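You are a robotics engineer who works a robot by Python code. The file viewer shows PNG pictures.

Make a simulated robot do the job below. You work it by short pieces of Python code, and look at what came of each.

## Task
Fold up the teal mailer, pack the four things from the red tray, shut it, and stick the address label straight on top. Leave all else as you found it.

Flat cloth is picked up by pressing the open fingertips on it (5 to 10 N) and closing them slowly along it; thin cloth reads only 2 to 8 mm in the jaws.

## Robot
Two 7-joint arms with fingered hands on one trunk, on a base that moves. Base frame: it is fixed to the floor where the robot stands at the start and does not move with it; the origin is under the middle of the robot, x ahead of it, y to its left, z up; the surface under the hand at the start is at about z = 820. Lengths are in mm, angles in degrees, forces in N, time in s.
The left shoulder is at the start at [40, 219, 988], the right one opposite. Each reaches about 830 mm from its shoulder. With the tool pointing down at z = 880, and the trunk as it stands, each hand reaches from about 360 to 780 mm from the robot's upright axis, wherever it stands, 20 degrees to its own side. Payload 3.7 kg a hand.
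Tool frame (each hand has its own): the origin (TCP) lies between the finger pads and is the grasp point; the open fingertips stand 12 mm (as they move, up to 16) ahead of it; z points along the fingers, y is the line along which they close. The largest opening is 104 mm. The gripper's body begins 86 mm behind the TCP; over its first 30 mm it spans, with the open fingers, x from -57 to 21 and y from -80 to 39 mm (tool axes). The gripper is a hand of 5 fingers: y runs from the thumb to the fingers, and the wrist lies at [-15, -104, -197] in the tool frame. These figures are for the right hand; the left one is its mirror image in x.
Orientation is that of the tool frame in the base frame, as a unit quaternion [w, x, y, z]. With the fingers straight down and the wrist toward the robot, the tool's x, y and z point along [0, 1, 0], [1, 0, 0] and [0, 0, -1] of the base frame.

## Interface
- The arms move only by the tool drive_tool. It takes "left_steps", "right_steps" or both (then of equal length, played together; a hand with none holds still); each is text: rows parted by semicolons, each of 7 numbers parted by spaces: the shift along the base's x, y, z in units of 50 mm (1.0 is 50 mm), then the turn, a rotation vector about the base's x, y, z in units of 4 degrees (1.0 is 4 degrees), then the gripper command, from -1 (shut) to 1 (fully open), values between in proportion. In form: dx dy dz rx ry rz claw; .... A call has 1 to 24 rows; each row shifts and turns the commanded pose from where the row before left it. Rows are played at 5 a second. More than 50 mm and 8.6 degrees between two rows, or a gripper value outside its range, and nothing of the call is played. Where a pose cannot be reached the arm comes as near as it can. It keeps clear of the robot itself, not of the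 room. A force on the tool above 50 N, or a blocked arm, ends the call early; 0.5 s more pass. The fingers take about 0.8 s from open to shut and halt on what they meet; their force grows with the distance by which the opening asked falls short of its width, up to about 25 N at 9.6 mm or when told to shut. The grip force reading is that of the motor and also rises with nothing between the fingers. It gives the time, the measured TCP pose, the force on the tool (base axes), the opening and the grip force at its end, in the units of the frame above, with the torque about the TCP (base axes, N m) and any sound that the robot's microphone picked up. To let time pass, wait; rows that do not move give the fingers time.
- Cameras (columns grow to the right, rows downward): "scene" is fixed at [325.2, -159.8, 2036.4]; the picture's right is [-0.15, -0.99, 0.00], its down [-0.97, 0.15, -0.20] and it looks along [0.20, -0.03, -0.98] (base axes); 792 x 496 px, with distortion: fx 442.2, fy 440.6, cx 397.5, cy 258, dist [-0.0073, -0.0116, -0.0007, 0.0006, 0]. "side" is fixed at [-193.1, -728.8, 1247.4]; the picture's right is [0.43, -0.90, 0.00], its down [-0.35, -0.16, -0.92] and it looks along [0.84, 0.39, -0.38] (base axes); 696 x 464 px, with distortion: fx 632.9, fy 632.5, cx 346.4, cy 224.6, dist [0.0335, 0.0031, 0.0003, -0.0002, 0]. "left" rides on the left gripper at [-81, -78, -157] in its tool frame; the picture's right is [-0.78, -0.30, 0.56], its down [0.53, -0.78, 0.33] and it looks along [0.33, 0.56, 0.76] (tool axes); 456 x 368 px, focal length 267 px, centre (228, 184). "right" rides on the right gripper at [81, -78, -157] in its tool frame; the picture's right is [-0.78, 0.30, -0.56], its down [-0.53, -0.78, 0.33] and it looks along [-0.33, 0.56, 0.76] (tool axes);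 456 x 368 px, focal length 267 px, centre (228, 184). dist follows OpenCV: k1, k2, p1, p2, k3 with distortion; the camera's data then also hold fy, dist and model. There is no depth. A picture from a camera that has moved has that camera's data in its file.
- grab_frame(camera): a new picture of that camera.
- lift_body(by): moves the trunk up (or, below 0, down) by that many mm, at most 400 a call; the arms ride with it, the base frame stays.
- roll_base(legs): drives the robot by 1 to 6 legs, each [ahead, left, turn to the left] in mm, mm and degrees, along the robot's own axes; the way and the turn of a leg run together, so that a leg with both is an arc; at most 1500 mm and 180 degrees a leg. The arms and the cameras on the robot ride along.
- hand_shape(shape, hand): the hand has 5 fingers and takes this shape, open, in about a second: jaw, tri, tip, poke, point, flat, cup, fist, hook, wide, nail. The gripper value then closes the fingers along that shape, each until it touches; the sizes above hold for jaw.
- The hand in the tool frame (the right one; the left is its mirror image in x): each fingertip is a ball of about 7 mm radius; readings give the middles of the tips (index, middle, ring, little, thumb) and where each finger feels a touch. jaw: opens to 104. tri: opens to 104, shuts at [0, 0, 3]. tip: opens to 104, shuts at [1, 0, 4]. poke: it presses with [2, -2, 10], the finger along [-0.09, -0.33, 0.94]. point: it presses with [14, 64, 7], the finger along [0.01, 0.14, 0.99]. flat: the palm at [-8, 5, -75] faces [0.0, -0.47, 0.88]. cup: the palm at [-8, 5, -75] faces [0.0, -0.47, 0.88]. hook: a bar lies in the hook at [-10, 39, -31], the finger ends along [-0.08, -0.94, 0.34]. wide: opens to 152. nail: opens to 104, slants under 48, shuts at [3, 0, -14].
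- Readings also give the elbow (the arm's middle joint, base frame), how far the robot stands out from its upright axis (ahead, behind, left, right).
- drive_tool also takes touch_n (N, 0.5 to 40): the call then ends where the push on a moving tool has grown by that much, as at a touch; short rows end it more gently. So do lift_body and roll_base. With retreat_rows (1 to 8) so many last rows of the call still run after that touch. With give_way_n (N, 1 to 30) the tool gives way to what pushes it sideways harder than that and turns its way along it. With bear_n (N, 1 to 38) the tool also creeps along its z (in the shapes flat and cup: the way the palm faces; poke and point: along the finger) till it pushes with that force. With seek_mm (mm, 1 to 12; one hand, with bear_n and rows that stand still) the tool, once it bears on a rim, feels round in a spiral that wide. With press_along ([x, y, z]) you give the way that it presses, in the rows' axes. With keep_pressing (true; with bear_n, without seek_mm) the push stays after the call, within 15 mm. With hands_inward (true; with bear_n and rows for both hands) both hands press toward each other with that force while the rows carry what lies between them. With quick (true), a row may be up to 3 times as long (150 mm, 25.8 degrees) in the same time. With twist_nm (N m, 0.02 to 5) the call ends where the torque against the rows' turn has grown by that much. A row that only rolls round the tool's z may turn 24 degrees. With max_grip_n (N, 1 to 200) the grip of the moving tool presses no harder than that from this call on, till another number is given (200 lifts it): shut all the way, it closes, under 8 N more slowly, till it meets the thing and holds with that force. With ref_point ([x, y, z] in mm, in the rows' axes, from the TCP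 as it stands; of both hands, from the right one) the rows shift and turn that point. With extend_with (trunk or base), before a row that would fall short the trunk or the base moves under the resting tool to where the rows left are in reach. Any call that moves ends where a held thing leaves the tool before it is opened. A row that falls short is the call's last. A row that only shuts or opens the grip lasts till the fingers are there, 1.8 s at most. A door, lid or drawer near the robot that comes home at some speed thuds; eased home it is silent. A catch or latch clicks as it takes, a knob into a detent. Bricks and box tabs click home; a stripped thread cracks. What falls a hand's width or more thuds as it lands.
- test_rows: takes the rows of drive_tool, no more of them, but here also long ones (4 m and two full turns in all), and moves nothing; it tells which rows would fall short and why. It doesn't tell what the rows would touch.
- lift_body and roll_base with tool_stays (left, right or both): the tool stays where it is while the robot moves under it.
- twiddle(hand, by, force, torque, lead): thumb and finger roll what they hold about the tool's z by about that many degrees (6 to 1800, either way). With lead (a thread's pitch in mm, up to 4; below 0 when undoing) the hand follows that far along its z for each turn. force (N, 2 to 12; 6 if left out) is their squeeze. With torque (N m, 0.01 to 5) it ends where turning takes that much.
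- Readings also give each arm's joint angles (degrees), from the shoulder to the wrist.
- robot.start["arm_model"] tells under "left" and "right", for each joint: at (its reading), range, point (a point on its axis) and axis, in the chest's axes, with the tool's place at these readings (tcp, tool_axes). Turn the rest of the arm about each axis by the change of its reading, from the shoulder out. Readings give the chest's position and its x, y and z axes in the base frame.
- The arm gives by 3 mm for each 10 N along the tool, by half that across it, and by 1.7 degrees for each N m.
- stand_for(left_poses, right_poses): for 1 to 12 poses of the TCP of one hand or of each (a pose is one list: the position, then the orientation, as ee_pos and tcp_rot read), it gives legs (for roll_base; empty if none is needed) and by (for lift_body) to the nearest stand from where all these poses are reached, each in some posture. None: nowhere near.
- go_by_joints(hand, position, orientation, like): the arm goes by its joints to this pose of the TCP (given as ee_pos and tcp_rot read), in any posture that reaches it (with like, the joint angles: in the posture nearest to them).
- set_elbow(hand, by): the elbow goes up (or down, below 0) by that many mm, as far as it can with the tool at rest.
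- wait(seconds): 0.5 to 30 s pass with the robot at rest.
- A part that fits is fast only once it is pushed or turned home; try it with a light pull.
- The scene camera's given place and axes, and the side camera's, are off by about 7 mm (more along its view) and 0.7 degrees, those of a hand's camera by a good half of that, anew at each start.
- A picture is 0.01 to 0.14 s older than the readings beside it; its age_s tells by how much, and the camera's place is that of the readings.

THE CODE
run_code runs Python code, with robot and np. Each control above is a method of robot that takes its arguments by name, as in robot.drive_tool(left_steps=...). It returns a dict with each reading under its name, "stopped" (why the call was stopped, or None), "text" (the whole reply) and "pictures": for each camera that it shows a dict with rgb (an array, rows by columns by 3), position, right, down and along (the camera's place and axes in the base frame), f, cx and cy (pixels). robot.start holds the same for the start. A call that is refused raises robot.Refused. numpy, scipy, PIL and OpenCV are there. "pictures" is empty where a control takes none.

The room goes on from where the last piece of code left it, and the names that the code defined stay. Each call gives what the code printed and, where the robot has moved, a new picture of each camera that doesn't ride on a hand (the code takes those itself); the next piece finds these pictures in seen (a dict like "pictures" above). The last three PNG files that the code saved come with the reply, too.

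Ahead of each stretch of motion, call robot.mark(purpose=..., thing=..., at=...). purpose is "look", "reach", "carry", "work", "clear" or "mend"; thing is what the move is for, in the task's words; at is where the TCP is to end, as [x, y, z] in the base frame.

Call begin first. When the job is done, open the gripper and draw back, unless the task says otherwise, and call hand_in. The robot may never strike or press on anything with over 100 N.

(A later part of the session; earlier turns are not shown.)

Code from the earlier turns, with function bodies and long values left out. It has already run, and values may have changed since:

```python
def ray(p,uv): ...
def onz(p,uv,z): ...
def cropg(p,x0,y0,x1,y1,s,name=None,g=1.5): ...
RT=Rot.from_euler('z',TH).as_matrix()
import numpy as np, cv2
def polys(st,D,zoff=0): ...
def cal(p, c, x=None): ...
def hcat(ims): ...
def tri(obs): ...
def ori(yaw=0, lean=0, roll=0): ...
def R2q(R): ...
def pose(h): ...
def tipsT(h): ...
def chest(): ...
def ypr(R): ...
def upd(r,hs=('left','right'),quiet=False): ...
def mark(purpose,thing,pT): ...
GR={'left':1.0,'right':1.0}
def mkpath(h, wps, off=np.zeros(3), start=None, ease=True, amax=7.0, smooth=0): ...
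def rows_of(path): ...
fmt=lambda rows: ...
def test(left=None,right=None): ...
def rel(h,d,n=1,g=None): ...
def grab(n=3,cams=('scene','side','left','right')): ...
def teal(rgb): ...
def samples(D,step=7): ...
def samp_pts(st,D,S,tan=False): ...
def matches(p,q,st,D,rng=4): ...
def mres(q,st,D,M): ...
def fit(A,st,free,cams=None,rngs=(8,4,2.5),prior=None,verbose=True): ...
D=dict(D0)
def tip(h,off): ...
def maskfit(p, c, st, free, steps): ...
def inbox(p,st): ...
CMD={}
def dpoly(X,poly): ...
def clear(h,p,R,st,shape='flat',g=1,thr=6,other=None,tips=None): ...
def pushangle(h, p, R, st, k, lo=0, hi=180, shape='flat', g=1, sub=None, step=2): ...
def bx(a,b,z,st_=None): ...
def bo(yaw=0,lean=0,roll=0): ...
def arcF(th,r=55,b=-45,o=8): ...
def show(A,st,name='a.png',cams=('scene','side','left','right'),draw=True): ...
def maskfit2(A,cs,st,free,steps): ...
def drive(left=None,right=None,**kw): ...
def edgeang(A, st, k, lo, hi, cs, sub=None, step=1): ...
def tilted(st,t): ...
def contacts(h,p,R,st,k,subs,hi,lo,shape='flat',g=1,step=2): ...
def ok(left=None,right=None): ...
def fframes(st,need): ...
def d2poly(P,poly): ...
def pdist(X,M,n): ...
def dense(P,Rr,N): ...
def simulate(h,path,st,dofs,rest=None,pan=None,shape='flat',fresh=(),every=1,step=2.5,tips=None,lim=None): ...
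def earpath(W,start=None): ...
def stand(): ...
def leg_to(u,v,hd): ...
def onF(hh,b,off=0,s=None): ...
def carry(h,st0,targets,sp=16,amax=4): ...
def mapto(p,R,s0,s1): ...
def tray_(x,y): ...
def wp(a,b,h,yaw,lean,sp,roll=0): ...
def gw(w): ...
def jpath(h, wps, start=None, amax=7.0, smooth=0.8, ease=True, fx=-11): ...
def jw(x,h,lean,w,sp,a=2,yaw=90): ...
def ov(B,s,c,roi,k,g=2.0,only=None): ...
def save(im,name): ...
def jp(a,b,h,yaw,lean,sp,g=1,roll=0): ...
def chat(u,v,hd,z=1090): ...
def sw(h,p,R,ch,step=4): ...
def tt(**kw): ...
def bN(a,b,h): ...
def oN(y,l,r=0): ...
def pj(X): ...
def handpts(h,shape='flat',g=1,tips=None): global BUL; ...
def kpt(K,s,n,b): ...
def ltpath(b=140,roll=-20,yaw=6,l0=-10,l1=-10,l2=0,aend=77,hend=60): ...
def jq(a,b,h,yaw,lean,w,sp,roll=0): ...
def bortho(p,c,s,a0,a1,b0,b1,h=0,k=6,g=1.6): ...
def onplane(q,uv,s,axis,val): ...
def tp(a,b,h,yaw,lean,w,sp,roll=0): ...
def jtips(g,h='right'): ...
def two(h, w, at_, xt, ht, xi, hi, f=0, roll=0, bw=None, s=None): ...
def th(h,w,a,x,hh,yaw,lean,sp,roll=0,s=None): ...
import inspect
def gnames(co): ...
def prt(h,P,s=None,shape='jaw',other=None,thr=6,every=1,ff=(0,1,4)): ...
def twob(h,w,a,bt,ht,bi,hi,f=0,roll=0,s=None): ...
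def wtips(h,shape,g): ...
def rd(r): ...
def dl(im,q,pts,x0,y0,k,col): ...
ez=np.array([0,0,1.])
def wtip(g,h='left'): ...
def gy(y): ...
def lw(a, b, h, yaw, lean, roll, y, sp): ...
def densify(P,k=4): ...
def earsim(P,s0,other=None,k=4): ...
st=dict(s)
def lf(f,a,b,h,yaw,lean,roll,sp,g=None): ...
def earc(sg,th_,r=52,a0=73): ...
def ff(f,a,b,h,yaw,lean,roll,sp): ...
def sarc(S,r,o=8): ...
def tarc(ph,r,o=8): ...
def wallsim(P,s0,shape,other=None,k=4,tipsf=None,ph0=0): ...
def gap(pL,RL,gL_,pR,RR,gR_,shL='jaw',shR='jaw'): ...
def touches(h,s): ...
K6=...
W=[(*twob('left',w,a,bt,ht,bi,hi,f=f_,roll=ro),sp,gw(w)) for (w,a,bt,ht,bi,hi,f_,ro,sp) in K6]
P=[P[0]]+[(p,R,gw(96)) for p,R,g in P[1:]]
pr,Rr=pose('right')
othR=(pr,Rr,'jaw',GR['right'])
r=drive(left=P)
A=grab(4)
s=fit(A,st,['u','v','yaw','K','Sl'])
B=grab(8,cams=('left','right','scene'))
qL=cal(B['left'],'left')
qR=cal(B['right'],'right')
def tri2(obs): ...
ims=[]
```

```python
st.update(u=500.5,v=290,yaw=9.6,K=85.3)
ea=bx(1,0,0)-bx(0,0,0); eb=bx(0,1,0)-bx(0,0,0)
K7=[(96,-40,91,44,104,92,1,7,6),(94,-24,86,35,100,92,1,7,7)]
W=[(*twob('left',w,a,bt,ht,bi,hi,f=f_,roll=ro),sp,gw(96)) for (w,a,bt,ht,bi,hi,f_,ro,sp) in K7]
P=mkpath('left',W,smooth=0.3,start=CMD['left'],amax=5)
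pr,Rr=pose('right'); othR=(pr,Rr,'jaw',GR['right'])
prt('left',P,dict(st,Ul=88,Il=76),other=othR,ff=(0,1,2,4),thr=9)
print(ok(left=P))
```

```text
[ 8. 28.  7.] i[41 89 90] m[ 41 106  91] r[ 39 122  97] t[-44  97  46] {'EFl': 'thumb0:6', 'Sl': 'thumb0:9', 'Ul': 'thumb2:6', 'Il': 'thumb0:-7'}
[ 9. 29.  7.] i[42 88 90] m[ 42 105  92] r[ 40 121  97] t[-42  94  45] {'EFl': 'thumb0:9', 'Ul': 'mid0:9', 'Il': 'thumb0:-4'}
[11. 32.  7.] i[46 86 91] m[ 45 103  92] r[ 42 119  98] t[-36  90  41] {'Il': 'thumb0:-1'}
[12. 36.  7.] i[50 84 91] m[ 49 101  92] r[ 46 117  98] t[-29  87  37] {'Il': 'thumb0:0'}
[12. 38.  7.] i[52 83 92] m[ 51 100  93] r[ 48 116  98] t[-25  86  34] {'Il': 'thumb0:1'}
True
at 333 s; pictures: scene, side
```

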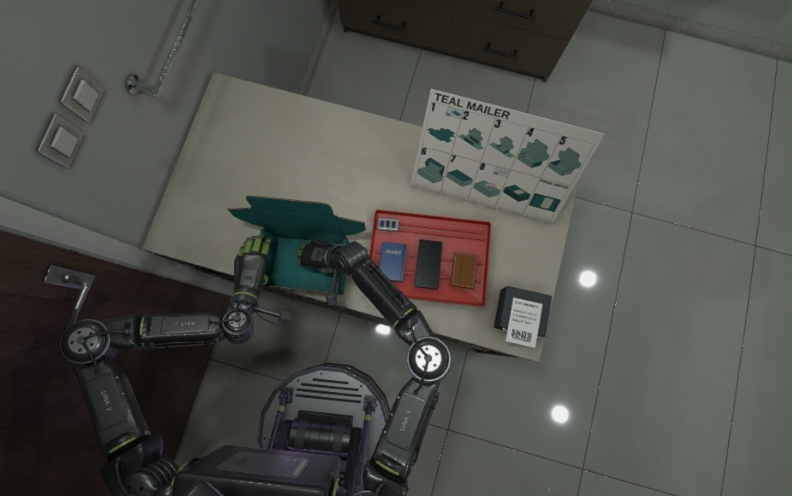

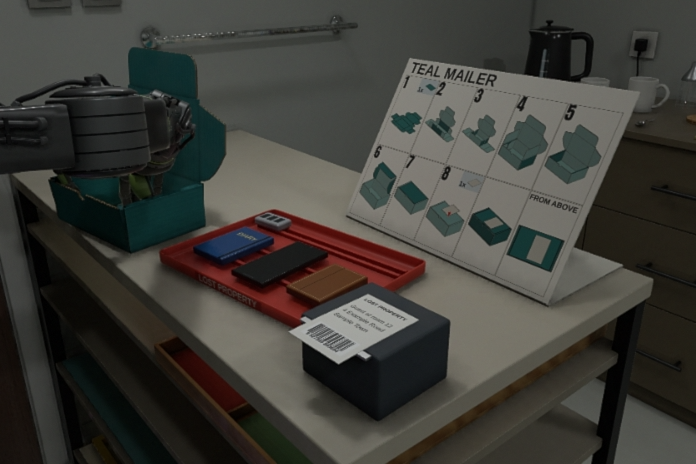

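```python
K7=[(96,-40,90,44,99,92,1,7,6),(96,-26,84,33,90,92,1,7,7)]
W=[(*twob('left',w,a,bt,ht,bi,hi,f=f_,roll=ro),sp,gw(96)) for (w,a,bt,ht,bi,hi,f_,ro,sp) in K7]
P=mkpath('left',W,smooth=0.3,start=CMD['left'],amax=5)
assert ok(left=P)
mark('mend','left inner side wall of the mailer, whose tabs stuck on the floor',P[-1][0]+eb*17)
r=drive(left=P); rd(r)
pr,Rr=pose('right')
r=drive(right=[(pr,Rr,GR['right'])]*4,bear_n=34,keep_pressing=True); rd(r)
A=grab(2); s=fit(A,st,['u','v','yaw','K'])
print(np.round([inbox(t,s)[0] for t in tipsT('left')],1)); print(touches('left',s))
pc,Rc_=CMD['left']
P=[(pc+ez*0.9*i,Rc_,GR['left']) for i in range(11)]
r=drive(left=P,bear_n=13,press_along=list(RT@eb)); rd(r)
A=grab(4)
s=fit(A,s,['u','v','yaw','K','Sl'])
show(A,s,'a.png',draw=False)
print(np.round([inbox(t,s)[0] for t in tipsT('left')],1)); print(touches('left',s))
save(hcat([ov(A,s,'left',(140,100,330,340),4,2.5,only=['Sl','Ul','Il','F','K']),ov(A,s,'right',(150,0,400,160),4,2.5,only=['Sl','Ul','Il'])]),'b.png')
```

```text
t=334.2  {'left_touch': [None, None, None, None, [11.1, -51.3, 10.1]], 'right_still pressing with': 20, 'right_touch': [[10.1, 37.2, 11.7], [-7.9, 32.7, 12.5], None, None, [2.1, -43.8, 10.7]], "left joints allow a turn about the tool's z of": [80.0, -90.0]}
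  l p [496.3 370.  886.7] ypr [ 6.2 37.6  6.6] F [-0.6 -3.6  1.4] w 80.5 g 0.1 elb [ 189.  597. 1078.] q [87, 35, -110, 115, 1, -80, 101]
left F(T) [-0.6 -3.6  1.4] tq [-0.04, 0.17, 0.15] tips [[-5.8, 46.7, 4.0], [10.6, 48.4, 3.7], [27.4, 47.8, 0.5], [41.7, 48.0, -14.0], [4.8, -46.0, 3.5]] touch [None, None, None, None, [11.1, -51.3, 10.1]]
right F(T) [-0.9  4.  19.9] tq [0.33, -0.14, 0.03] tips [[6.5, 35.6, 4.0], [-10.2, 34.3, 3.7], [-27.3, 35.8, 1.9], [-41.8, 37.7, -12.7], [-0.7, -39.4, 2.1]] touch [[10.1, 37.2, 11.7], [-7.9, 32.7, 12.5], None, None, [2.1, -43.8, 10.7]]
[] None
t=335.3  {'left_mean force': [-0.42, -1.32, 1.16], 'left_touch': [None, None, None, None, [6.6, -53.7, 9.8]], 'right_mean force': [-0.59, 1.88, 30.78], 'right_still pressing with': 34, 'right_touch': [[9.5, 37.6, 12.0], [-6.7, 33.9, 11.8], None, None, [3.8, -43.1, 11.3]], "right joints allow a turn about the tool's z of": [20.0, -40.0]}
  r p [505.2 248.2 833.8] ypr [89.3  0.1 -0.4] F [-1.   0.4 33.4] w 58.6 g 0.0 elb [ 346.  -88. 1084.] q [88, 21, -99, 68, 116, -50, -44]
left F(T) [ 0.4 -2.8  1.9] tq [-0.03, 0.05, 0.03] tips [[-5.8, 46.7, 4.0], [10.6, 48.4, 3.7], [27.4, 47.8, 0.5], [41.7, 48.0, -14.0], [0.9, -49.1, 2.9]] touch [None, None, None, None, [6.6, -53.7, 9.8]]
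right F(T) [-1.   0.4 33.4] tq [-0.24, 0.24, 0.08] tips [[5.9, 35.9, 4.0], [-11.1, 34.2, 3.7], [-27.3, 35.8, 1.9], [-41.8, 37.7, -12.7], [-0.7, -39.4, 2.1]] touch [[9.5, 37.6, 12.0], [-6.7, 33.9, 11.8], None, None, [3.8, -43.1, 11.3]]
[] None
u=500.7(0.4) v=290.8(0.3) yaw=9.2(0.1) K=85.4(0.1) {'scene': (172, 0.28), 'side': (110, 0.47), 'left': (22, 0.46), 'right': (25, 1.24)}
[[ 47.8  72.3  91.5]
 [ 48.7  88.5  94.3]
 [ 46.1 105.   98.1]
 [ 37.  118.  110.9]
 [-28.3  83.4  34. ]]
[None, None, None, None, [-27.7, 89.9, 26.3]]
t=338.0  {'left_touch': [None, None, None, None, [1.0, -53.6, 9.8]], 'right_still pressing with': 34, 'right_touch': [[9.0, 31.9, 11.0], [-8.4, 36.4, 12.2], None, None, [5.5, -40.7, 12.0]], "left joints allow a turn about the tool's z of": [80.0, -60.0]}
  l p [492.2 382.3 896. ] ypr [ 6.6 38.   5.7] F [  2.5 -12.3  -2. ] w 80.7 g 0.1 elb [ 181.  609. 1080.] q [88, 38, -110, 116, 1, -78, 101]
left F(T) [  2.5 -12.3  -2. ] tq [-0.56, 0.06, 0.42] tips [[-5.8, 46.7, 4.0], [10.6, 48.4, 3.7], [27.4, 47.8, 0.5], [41.7, 48.0, -14.0], [-3.2, -48.1, 3.3]] touch [None, None, None, None, [1.0, -53.6, 9.8]]
right F(T) [ 1.2 -0.1 34.3] tq [-0.41, 0.22, 0.05] tips [[5.4, 31.5, 3.5], [-9.9, 37.3, 4.1], [-27.3, 35.8, 1.9], [-41.8, 37.7, -12.7], [1.3, -36.0, 3.0]] touch [[9.0, 31.9, 11.0], [-8.4, 36.4, 12.2], None, None, [5.5, -40.7, 12.0]]
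[] None
u=500.9(0.4) v=291.8(0.4) yaw=9.1(0.1) K=85.4(0.1) Sl=85.8(0.3) {'scene': (164, 0.26), 'side': (107, 0.44), 'left': (60, 0.32), 'right': (7, 2.15)}
[[ 45.1  83.5  99.2]
 [ 46.   99.8 101.7]
 [ 43.3 116.3 105.2]
 [ 34.3 129.6 117.8]
 [-29.9  89.4  41.5]]
[None, None, None, None, [-30.3, 94.3, 33.4]]
at 338 s; pictures: scene, side, a.png, b.png
```

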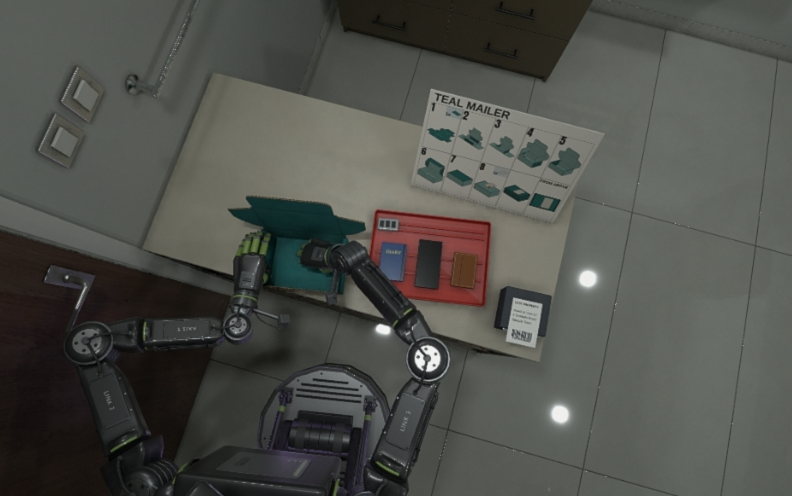

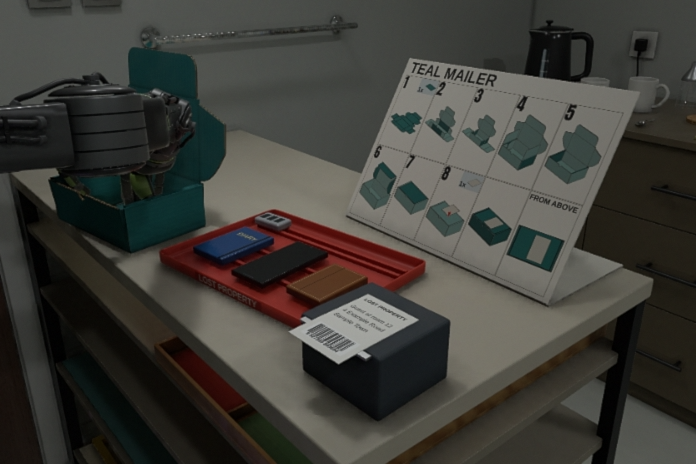

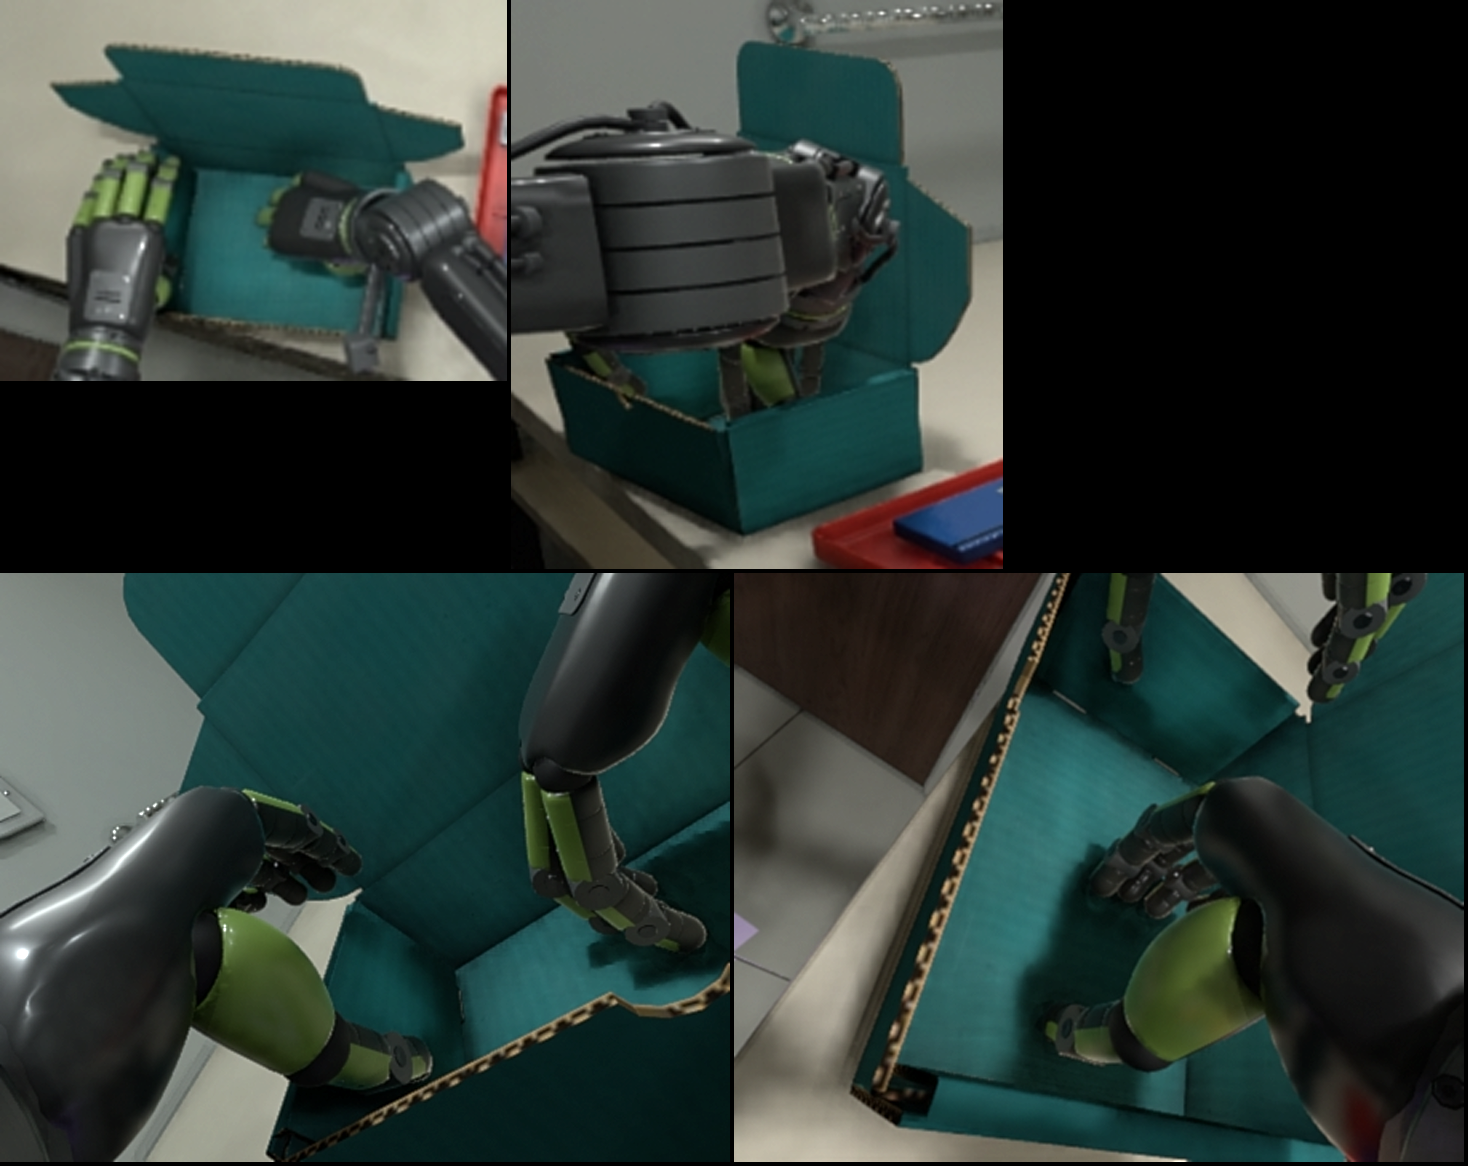

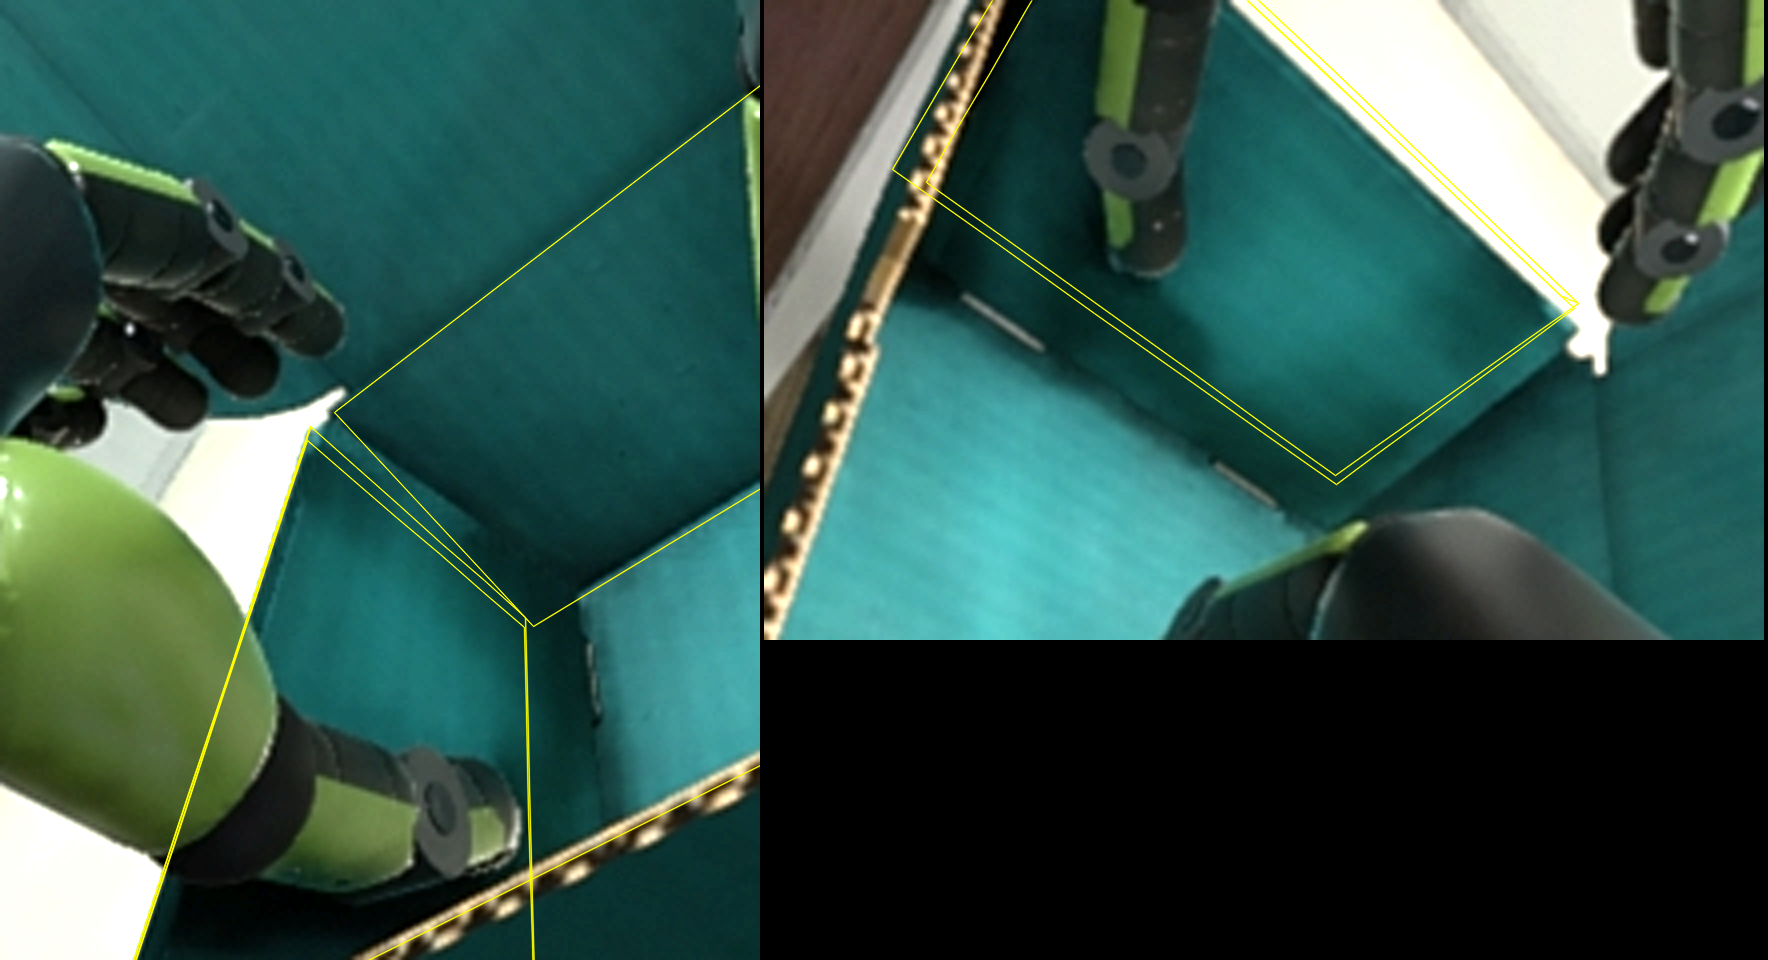

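```python
pl,Rl=pose('left')
P=[(pl+ez*0.35*i,Rl,GR['left']) for i in range(11)]
r=drive(left=P,bear_n=20,press_along=list(RT@eb)); rd(r)
A=grab(4)
s=fit(A,dict(s,Sl=89),['u','v','yaw','K'])
show(A,s,'a.png',draw=False)
print(np.round([inbox(t,s)[0] for t in tipsT('left')],1)); print(touches('left',s))
save(hcat([ov(A,s,'left',(140,100,330,340),4,2.5,only=['Sl','Ul','Il','F','K']),ov(A,s,'right',(150,0,400,160),4,2.5,only=['Sl','Ul','Il'])]),'b.png')
```

```text
t=340.5  {'left_touch': [None, None, None, None, [0.4, -52.0, 10.2]], 'right_still pressing with': 34, 'right_touch': [[10.1, 37.9, 11.6], [-8.1, 31.9, 12.1], None, None, [5.2, -38.5, 10.1]], "left joints allow a turn about the tool's z of": [70.0, -90.0]}
  l p [492.1 397.2 899.3] ypr [ 7.1 38.2  5.1] F [  5.5 -16.3  -2.5] w 81.6 g 0.2 elb [ 163.  624. 1083.] q [88, 41, -109, 117, 0, -76, 101]
left F(T) [  5.5 -16.3  -2.5] tq [-0.72, -0.04, 0.6] tips [[-5.8, 46.7, 4.0], [10.6, 48.4, 3.7], [27.4, 47.8, 0.5], [41.7, 48.0, -14.0], [-4.6, -48.2, 3.0]] touch [None, None, None, None, [0.4, -52.0, 10.2]]
right F(T) [-3.   7.  33.7] tq [-0.31, 0.3, -0.14] tips [[5.9, 36.2, 4.5], [-11.2, 32.8, 4.3], [-27.3, 35.8, 1.9], [-41.8, 37.7, -12.7], [0.8, -35.1, 3.0]] touch [[10.1, 37.9, 11.6], [-8.1, 31.9, 12.1], None, None, [5.2, -38.5, 10.1]]
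[] None
u=498.3(0.6) v=292.2(0.1) yaw=8.8(0.1) K=85.4(0.2) {'scene': (162, 0.93), 'side': (104, 1.22), 'left': (20, 2.36), 'right': (63, 0.47)}
[[ 49.3  98.1 102.6]
 [ 50.  114.4 105.1]
 [ 47.2 131.  108.4]
 [ 38.  144.2 120.8]
 [-25.9 101.5  44.8]]
[None, None, None, None, [-24.6, 107.1, 37.2]]
at 340 s; pictures: scene, side, a.png, b.png
```

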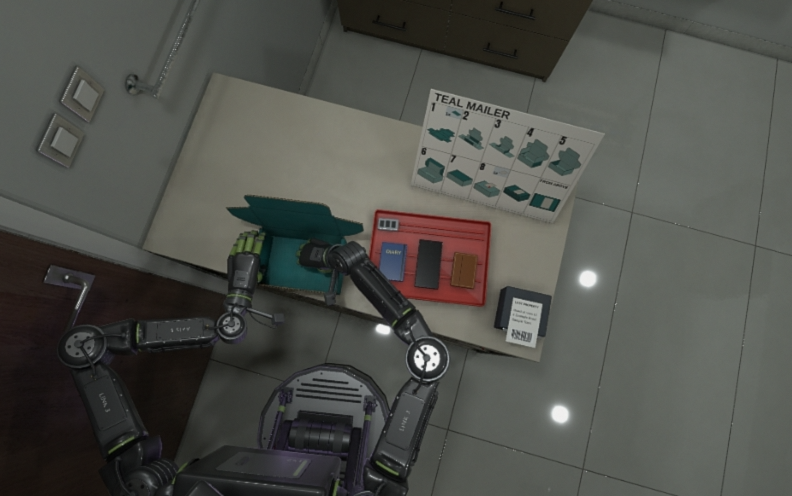

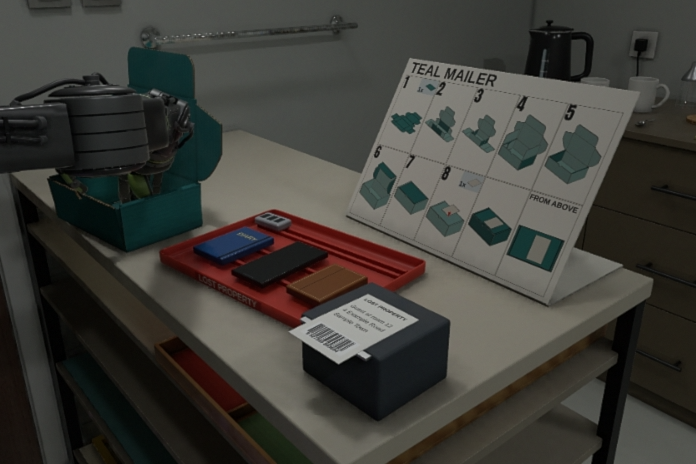

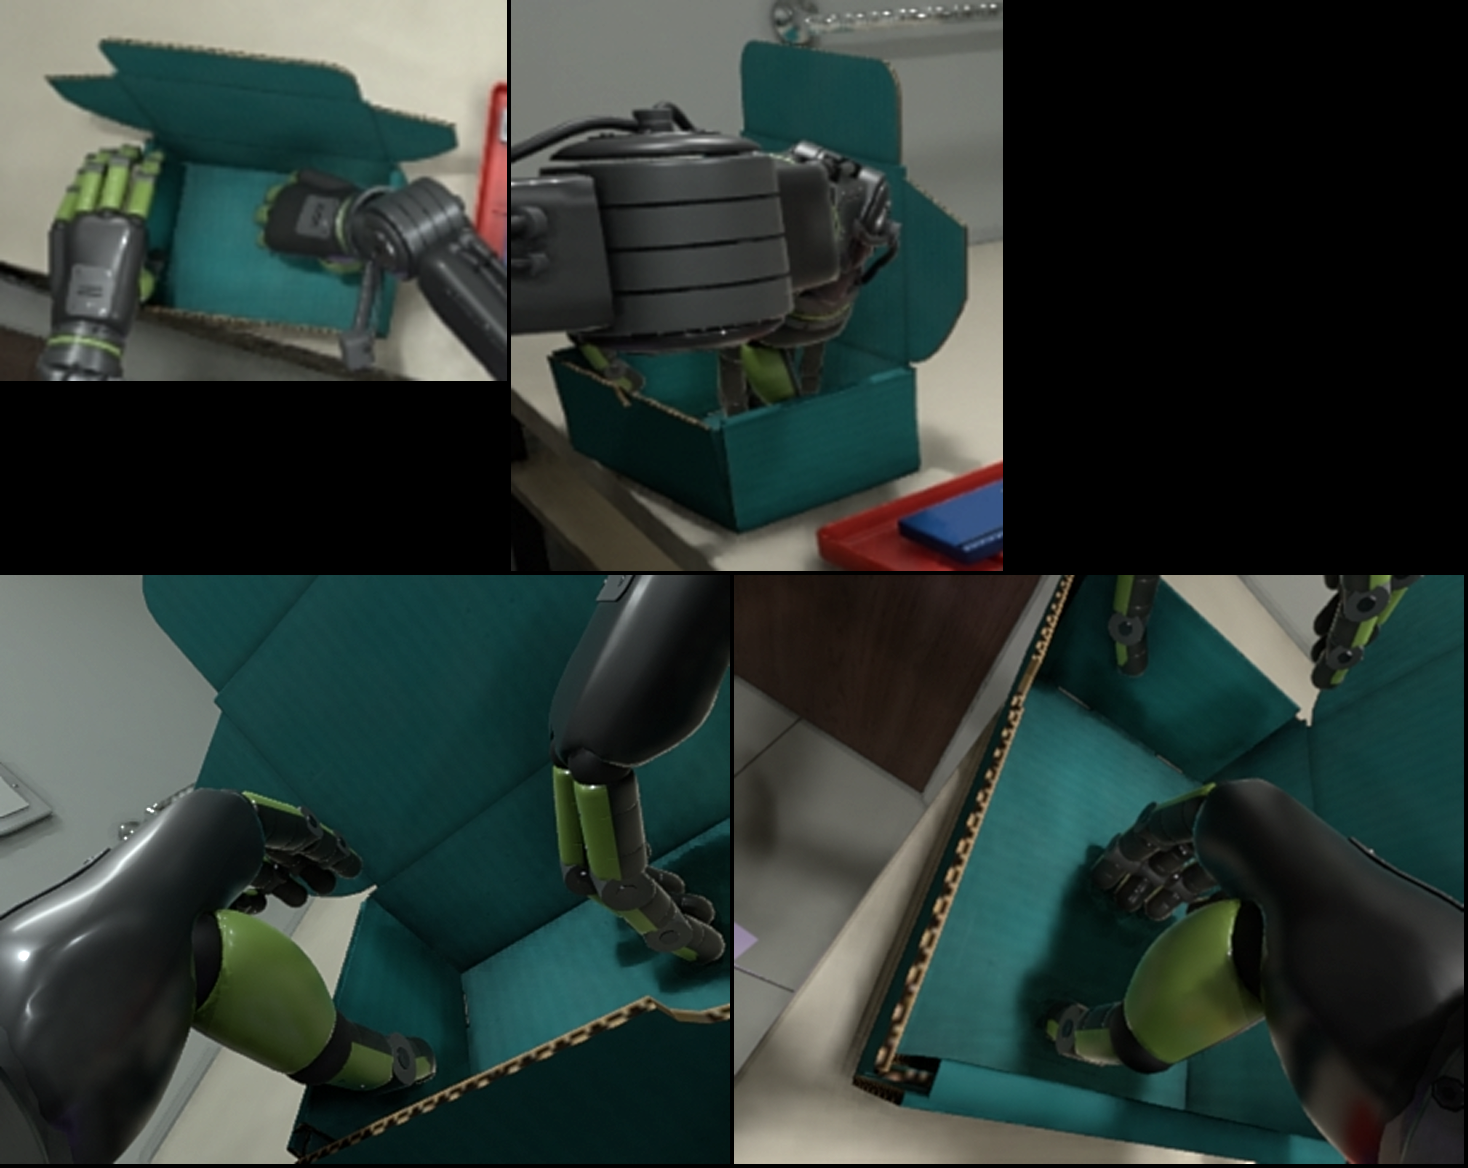

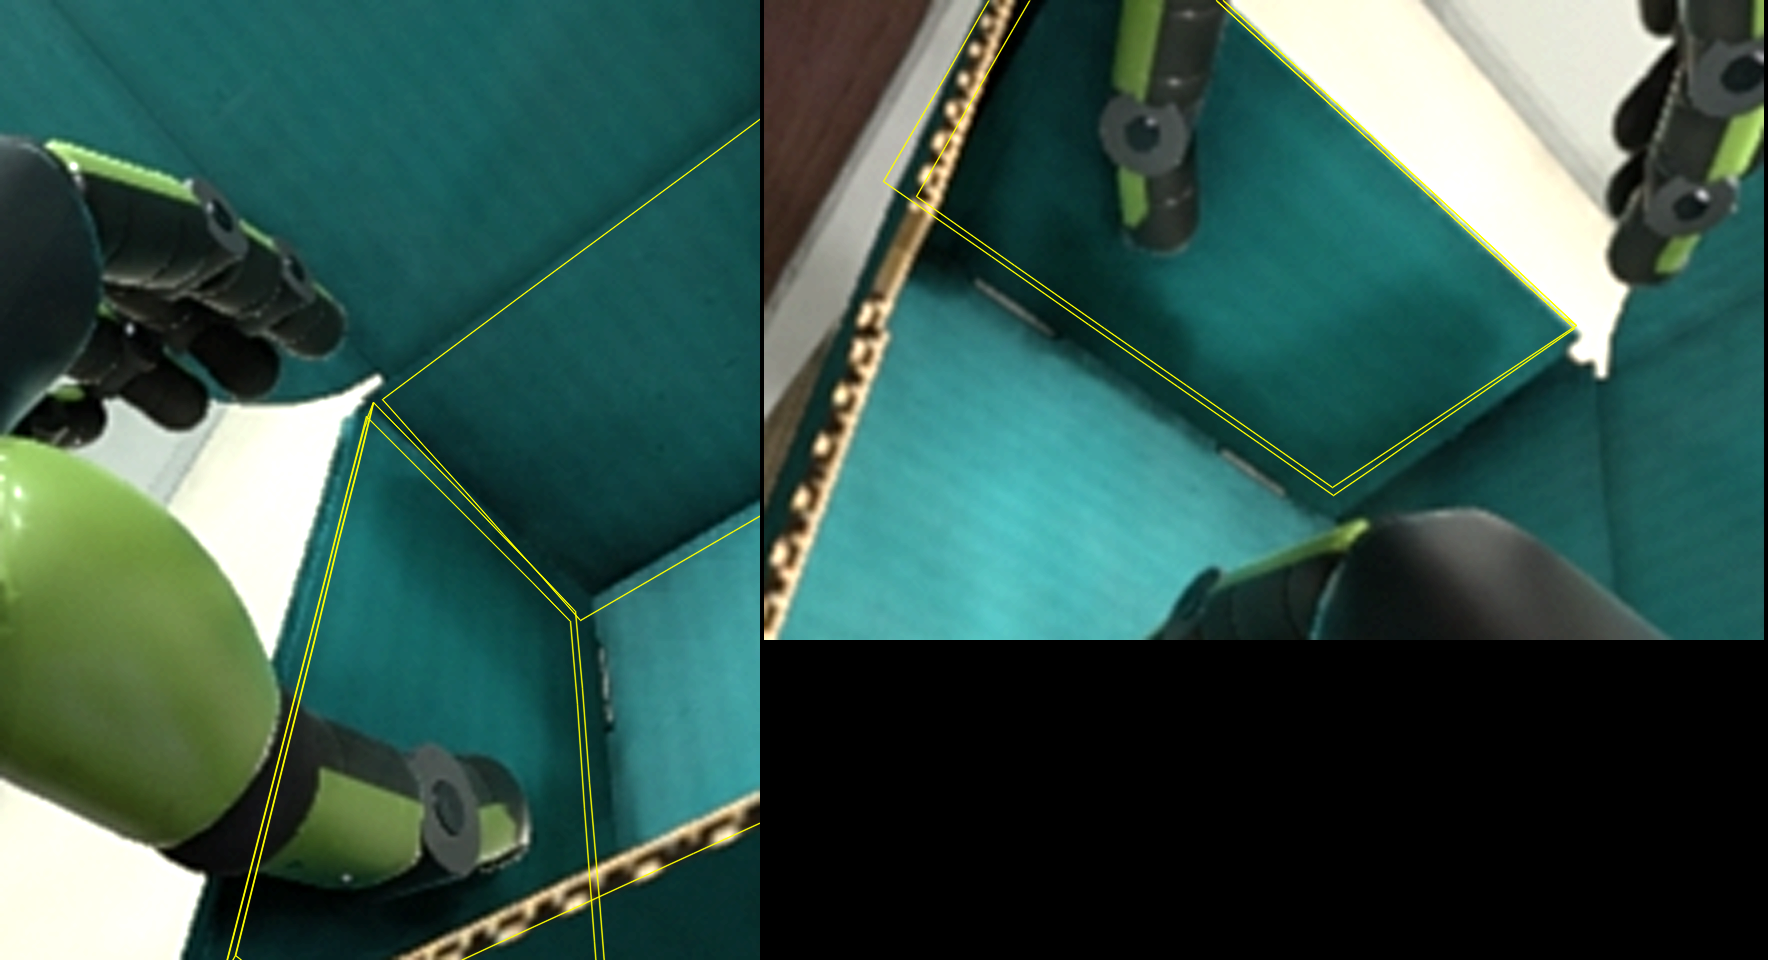

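```python
s=fit(A,dict(s,u=503,v=299,yaw=7.5),['u','v','yaw','K'],cams=['scene','side','left'])
print(np.round([inbox(t,s)[0] for t in tipsT('left')],1)); print(touches('left',s))
st.update(u=s['u'],v=s['v']-3,yaw=s['yaw']+0.5)
ea=bx(1,0,0)-bx(0,0,0); eb=bx(0,1,0)-bx(0,0,0)
def jf(h,f,a,b,hh,yaw,lean,roll,w,sp,s=None):
    s=s or st; R=ori(yaw+s['yaw'],lean,roll); return (bx(a,b,hh,s)-R@jtips(gw(w),h)[f],R,sp,gw(w))
s9=dict(st,Sl=90,Ul=70,Il=110)
# right hand pinch pose and left press pose
pR,RR,_,_=tp(12,107,24,92,0,24,10)
print('R',np.round(pR),clear('right',pR,RR,s9,'jaw',gw(24),10))
for yaw,lean,roll in ((-50,10,-8),(-60,10,0),(-66,10,0),(-66,18,0)):
    pL,RL,_,_=jf('left',0,-48,107,86,yaw,lean,roll,50,10)
    print(yaw,lean,np.round([inbox(t,st)[0] for t in pL+jtips(gw(50),'left')@RL.T]).astype(int).tolist(),gap(pL,RL,gw(50),pR,RR,gw(24)),clear('left',pL,RL,s9,'jaw',gw(50),10))
pl,Rl=pose('left')
WLo=[(pl-eb*16,Rl,9,gw(96)),jf('left',4,-30,88,100,-6,26,3,84,18),jf('left',0,-20,135,128,-35,16,0,62,26),jf('left',0,-50,150,112,-62,12,0,50,22)]
PLo=mkpath('left',WLo,smooth=0.4,start=(pl,Rl),amax=8)
pr,Rr=pose('right'); othR=(pr,Rr,'jaw',GR['right'])
prt('left',PLo,dict(st,Ul=80,Il=90),other=othR,thr=9)
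print(tt(left=PLo))
```

```text
u=500.6(0.4) v=300.6(0.4) yaw=7.9(0.2) K=85.4(0.1) {'scene': (172, 0.38), 'side': (99, 0.55), 'left': (66, 1.21)}
[[ 44.2  90.9 102.6]
 [ 44.7 107.2 105.1]
 [ 41.5 123.7 108.4]
 [ 32.1 136.8 120.8]
 [-31.   93.   44.8]]
[None, None, None, None, [-29.8, 98.6, 37.2]]
R [497. 405. 846.] {'L': 'wrist:5', 'T': 'wrist:5', 'EFl': 'idx0:6', 'EKl': 'idx0:0', 'Wl': 'palm:9', 'Sl': 'idx0:-3', 'Ul': 'lit4:3', 'Il': 'idx0:4'}
-50 10 [[-48, 107, 86], [-35, 117, 83], [-22, 128, 85], [-10, 140, 97], [-75, 149, 77]] ring3-palm:-3 {'EFl': 'mid0:3', 'Sl': 'mid0:2', 'Ul': 'idx0:1', 'Il': 'idx0:1'}
-60 10 [[-48, 107, 86], [-33, 115, 86], [-19, 123, 90], [-7, 133, 104], [-68, 153, 78]] lit1-idx8:-6 {'EFl': 'idx0:4', 'Sl': 'mid0:3', 'Ul': 'idx0:1', 'Il': 'idx0:1'}
-66 10 [[-48, 107, 86], [-32, 114, 86], [-17, 120, 90], [-5, 128, 104], [-63, 155, 78]] lit1-palm:-10 {'EFl': 'idx0:4', 'Sl': 'mid0:3', 'Ul': 'idx0:1', 'Il': 'idx0:1'}
-66 18 [[-48, 107, 86], [-32, 114, 86], [-18, 121, 90], [-6, 131, 104], [-62, 153, 72]] lit1-idx8:-7 {'EFl': 'idx0:4', 'Sl': 'mid0:3', 'Ul': 'idx0:1', 'Il': 'idx0:1'}
[ 7. 38.  5.] i[ 46  93 104] m[ 46 110 104] t[-31 101  46] {'EFl': 'thumb0:2', 'Sl': 'thumb0:5', 'Ul': 'thumb2:3', 'Il': 'thumb0:-7'}
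[ 7. 38.  5.] i[ 46  89 104] m[ 46 106 104] t[-31  96  46] {'EFl': 'thumb0:7', 'Ul': 'thumb2:7', 'Il': 'thumb0:-3'}
[ 7. 38.  5.] i[ 46  80 104] m[ 46  97 105] t[-31  88  46] {'Il': 'thumb0:6'}
[ 6. 35.  5.] i[ 46  76 112] m[ 46  93 112] t[-31  86  60] {}
[ 4. 30.  4.] i[ 46  75 125] m[ 47  92 125] t[-31  87  82] {}
[ 1. 26.  3.] i[ 42  77 134] m[ 44  94 134] t[-32  93  99] {}
[-6. 23.  3.] i[ 28  90 133] m[ 32 106 133] t[-41 113 104] {}
[-13.  21.   2.] i[ 12 104 131] m[ 18 120 131] t[-50 135 107] {}
[-20.  18.   1.] i[ -4 119 129] m[  4 134 129] t[-58 155 109] {}
[-27.  16.   0.] i[-19 134 127] m[-10 147 127] t[-65 173 111] {}
[-35.  15.   0.] i[-29 138 123] m[-17 151 123] t[-66 182 109] {}
[-42.  14.   0.] i[-37 143 119] m[-24 153 118] t[-67 188 107] {}
[-50.  13.   0.] i[-46 147 114] m[-31 156 114] t[-67 194 104] {}
[-54.  12.   0.] i[-50 150 112] m[-35 158 112] t[-68 196 103] {}
every row is in reach
at 340 s; pictures: scene, side
```

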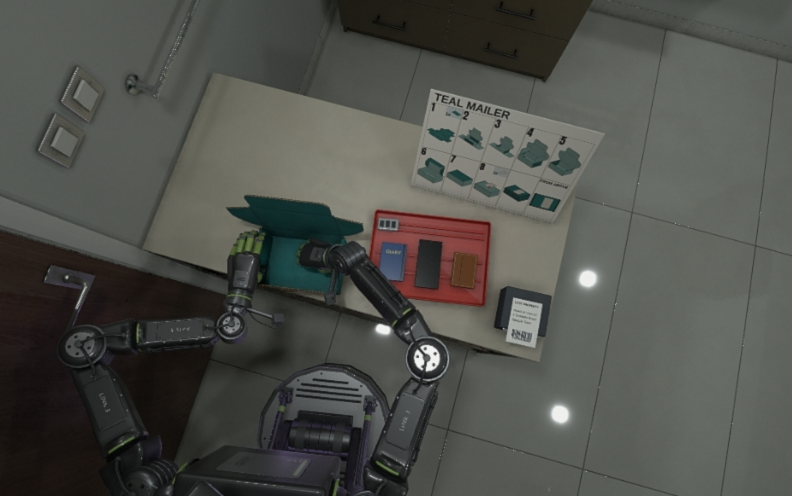

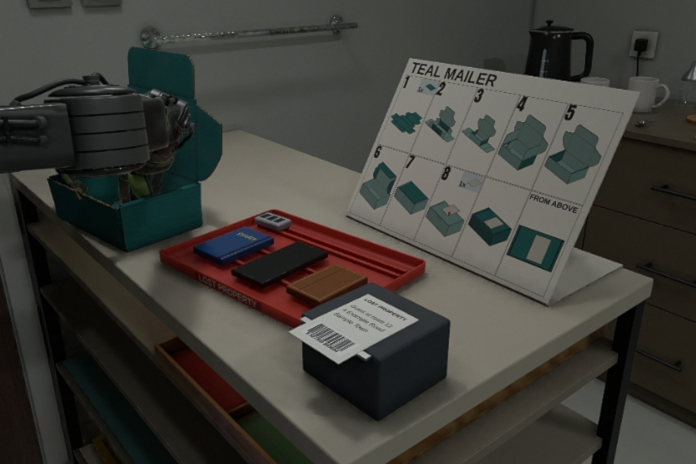

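```python
s8=dict(st,Sl=89,Ul=80,Il=90)
for a0,yaw,lean,roll in ((-12,75,-8,0),(-15,70,-5,0),(-12,62,-5,0),(-15,80,-10,5),(-20,60,0,0)):
    pL,RL,_,_=tp(a0,104,24,yaw,lean,30,10,roll)
    print((a0,yaw,lean,roll),gap(pL,RL,gw(30),pr,Rr,GR['right']),clear('left',pL,RL,s8,'jaw',gw(30),25))
WP=[(pl-eb*14,Rl,9,gw(96)),jf('left',4,-26,86,44,16,34,4,92,12),jf('left',4,-24,84,38,36,20,2,84,12),jf('left',4,-22,82,30,56,6,0,70,12),jf('left',4,-20,81,22,72,-4,0,56,10)]
PP_=mkpath('left',WP,smooth=0.4,start=(pl,Rl),amax=8)
prt('left',PP_,s8,other=othR,thr=9,ff=(0,2,4))
print(tt(left=PP_))
```

```text
(-12, 75, -8, 0) cam-palm:67 {'base': 'idx0:12', 'L': 'cam:7', 'T': 'cam:11', 'EFl': 'idx0:-2', 'EKl': 'idx0:2', 'Sl': 'idx0:-6', 'Ul': 'idx5:7', 'Il': 'thumb0:1', 'table': 'mid0:14'}
(-15, 70, -5, 0) cam-palm:52 {'base': 'idx0:12', 'L': 'cam:20', 'T': 'cam:25', 'EFl': 'idx0:-3', 'EKl': 'idx0:3', 'Sl': 'idx0:-6', 'Ul': 'idx5:3', 'Il': 'thumb0:1', 'table': 'mid0:14'}
(-12, 62, -5, 0) cam-palm:45 {'base': 'idx0:12', 'EFl': 'idx0:-2', 'EKl': 'idx0:-2', 'Sl': 'idx0:-7', 'Ul': 'idx5:0', 'Il': 'thumb0:-0', 'table': 'mid0:14'}
(-15, 80, -10, 5) wrist-palm:70 {'base': 'idx0:11', 'F': 'lit0:23', 'L': 'cam:-12', 'T': 'cam:-1', 'EFl': 'idx0:-2', 'EKl': 'idx0:6', 'Sl': 'idx0:-5', 'Ul': 'thumb4:8', 'Il': 'thumb0:2', 'table': 'idx0:13'}
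(-20, 60, 0, 0) cam-palm:28 {'base': 'idx0:14', 'EFl': 'idx0:-4', 'EKl': 'idx2:5', 'Sl': 'idx0:-7', 'Ul': 'idx5:-4', 'Il': 'thumb0:-1', 'table': 'mid0:16'}
[ 7. 38.  5.] i[ 46  93 104] r[ 43 127 109] t[-31 101  46] {'EFl': 'thumb0:2', 'Sl': 'thumb0:6', 'Ul': 'thumb2:4', 'Il': 'thumb0:-6'}
[ 7. 38.  5.] i[ 46  89 104] r[ 43 122 109] t[-31  97  46] {'EFl': 'thumb0:6', 'Ul': 'thumb2:8', 'Il': 'thumb0:-2'}
[ 7. 38.  5.] i[ 46  81 104] r[ 43 115 109] t[-31  89  45] {'Il': 'thumb0:5'}
[13. 37.  5.] i[ 47  87 100] r[ 42 120 106] t[-29  86  45] {'Il': 'thumb0:8'}
[21. 35.  4.] i[49 97 96] r[ 40 129 102] t[-27  86  44] {'Il': 'thumb0:8', 'other': 'cam-cam:37'}
[28. 32.  3.] i[ 49 106  90] r[ 36 137  95] t[-26  85  43] {'Ul': 'idx0:6', 'Il': 'idx0:6', 'other': 'cam-cam:23'}
[34. 28.  2.] i[ 48 113  81] r[ 32 143  85] t[-26  85  41] {'EKl': 'idx0:1', 'Sl': 'idx0:-1', 'Ul': 'idx0:-2', 'Il': 'idx0:-0', 'other': 'cam-cam:19'}
[40. 23.  2.] i[ 46 121  72] r[ 27 149  76] t[-25  84  39] {'EKl': 'idx0:3', 'Sl': 'idx0:-1', 'Ul': 'idx0:-1', 'Il': 'idx1:3', 'other': 'cam-palm:21'}
[46. 19.  2.] i[ 42 127  63] r[ 21 153  67] t[-24  83  37] {'EKl': 'idx1:5', 'Sl': 'idx1:1', 'Ul': 'idx1:1', 'Il': 'idx2:6', 'other': 'cam-palm:10'}
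[53. 14.  1.] i[ 35 131  54] r[ 12 155  58] t[-23  82  35] {'EKl': 'idx2:7', 'Sl': 'idx2:3', 'Ul': 'idx2:3', 'Il': 'idx3:8', 'other': 'cam-palm:8'}
[59. 10.  0.] i[ 29 134  45] r[  3 156  48] t[-23  82  33] {'Sl': 'idx3:4', 'Ul': 'idx3:4', 'other': 'cam-palm:15'}
[65.  6. -0.] i[ 22 136  36] r[ -6 155  40] t[-22  82  30] {'Sl': 'idx4:7', 'Ul': 'idx4:7', 'other': 'cam-palm:23'}
[71.  2. -0.] i[ 14 135  28] r[-15 151  32] t[-21  81  27] {'Sl': 'idx5:9', 'Ul': 'idx5:9', 'other': 'cam-palm:36'}
[77. -2. -0.] i[  7 133  21] r[-24 147  24] t[-20  81  24] {}
[80. -4. -0.] i[  3 132  17] r[-28 144  21] t[-20  81  22] {'Il': 'thumb0:9'}
every row is in reach
at 340 s; pictures: scene, side
```

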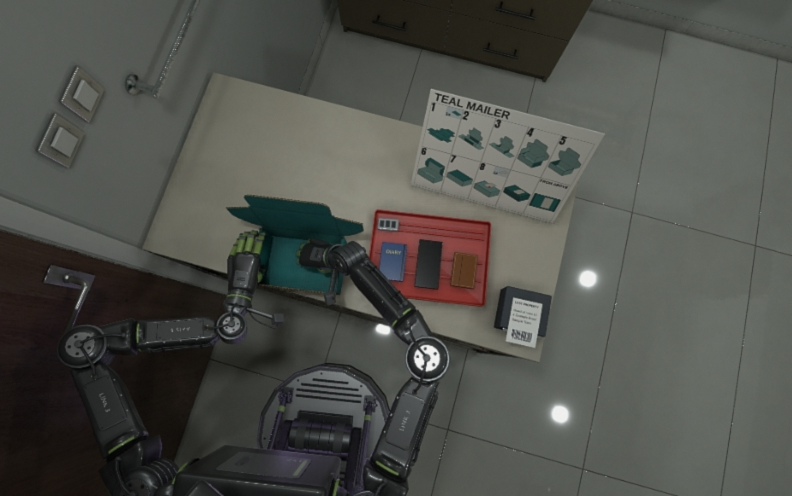

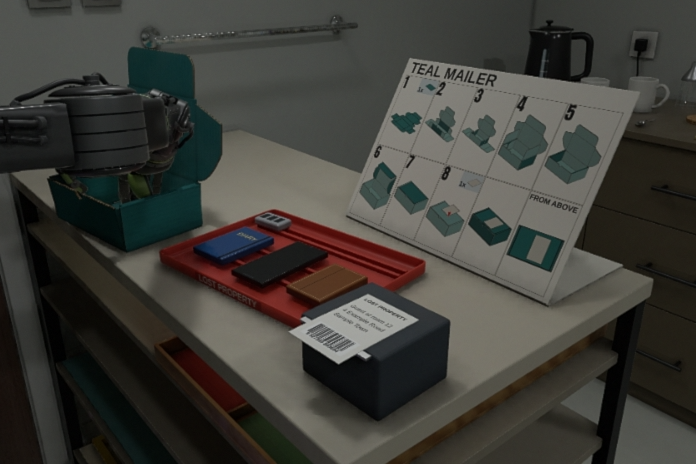

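```python
WP=[(pl-eb*14,Rl,9,gw(96)),jf('left',4,-32,87,66,6,26,3,94,14),jf('left',4,-32,88,82,28,10,1,90,16),jf('left',4,-30,88,78,50,1,0,80,16),jf('left',4,-28,85,52,66,-4,0,66,16),jf('left',4,-26,82,23,74,-5,0,56,12)]
PP_=mkpath('left',WP,smooth=0.4,start=(pl,Rl),amax=8.3)
prt('left',PP_,s8,other=othR,thr=16,ff=(0,2,4))
print(np.round(inbox(PP_[-1][0],st)),tt(left=PP_))
```

```text
[ 7. 38.  5.] i[ 46  93 104] r[ 43 127 109] t[-31 101  46] {'EFl': 'thumb0:2', 'Sl': 'thumb0:6', 'Ul': 'thumb2:4', 'Il': 'thumb0:-6'}
[ 7. 38.  5.] i[ 46  89 104] r[ 43 122 109] t[-31  96  46] {'EFl': 'thumb0:7', 'Sl': 'thumb0:10', 'Ul': 'thumb2:8', 'Il': 'thumb0:-2'}
[ 7. 38.  5.] i[ 46  81 104] r[ 43 114 110] t[-30  89  46] {'EFl': 'thumb0:14', 'Ul': 'thumb2:16', 'Il': 'thumb0:6'}
[11. 32.  4.] i[ 50  85 105] r[ 46 118 110] t[-32  87  57] {'Ul': 'thumb1:16', 'Il': 'thumb0:9'}
[16. 25.  3.] i[ 53  93 105] r[ 48 126 110] t[-32  87  67] {'EFl': 'thumb0:16', 'Ul': 'thumb1:15', 'Il': 'thumb0:11'}
[23. 20.  1.] i[ 53 103 103] r[ 44 136 107] t[-33  87  72] {'EFl': 'thumb0:16', 'Ul': 'thumb0:14', 'Il': 'thumb0:12'}
[30. 15.  1.] i[ 52 114 100] r[ 39 145 104] t[-33  87  77] {'EFl': 'thumb0:16', 'Ul': 'thumb0:13', 'Il': 'thumb0:13'}
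[36. 10.  1.] i[ 49 124  96] r[ 34 154 100] t[-32  88  81] {'Sl': 'idx0:15', 'Ul': 'thumb0:13', 'Il': 'thumb0:13'}
[44.  7.  0.] i[ 42 132  90] r[ 23 160  94] t[-32  87  81] {'Sl': 'idx0:16', 'Ul': 'thumb0:14', 'Il': 'thumb0:14'}
[51.  4. -0.] i[ 34 140  84] r[ 11 165  87] t[-31  87  79] {'Ul': 'thumb0:13', 'Il': 'thumb0:13'}
[59.  1. -0.] i[ 25 145  76] r[  0 167  80] t[-30  87  76] {'EFl': 'thumb0:16', 'Ul': 'thumb0:13', 'Il': 'thumb0:13'}
[67. -2. -0.] i[ 14 145  61] r[-14 163  65] t[-29  86  64] {'Ul': 'thumb1:14', 'Il': 'thumb0:12'}
[74. -4. -0.] i[  5 142  46] r[-26 157  50] t[-28  85  52] {'Ul': 'thumb2:15', 'Il': 'thumb0:11'}
[78. -4. -0.] i[  0 139  34] r[-30 152  38] t[-27  84  40] {'Ul': 'thumb3:16', 'Il': 'thumb0:9'}
[81. -5. -0.] i[ -3 136  23] r[-35 147  26] t[-26  83  29] {'Sl': 'idx0:14', 'Ul': 'thumb4:15', 'Il': 'thumb0:8'}
[82. -5.  0.] i[ -5 134  17] r[-37 144  21] t[-26  82  23] {'EFl': 'idx0:16', 'Sl': 'idx0:13', 'Ul': 'thumb4:13', 'Il': 'thumb0:8', 'table': 'mid0:12'}
[[-18. 110.  23.]] every row is in reach
at 340 s; pictures: scene, side
```

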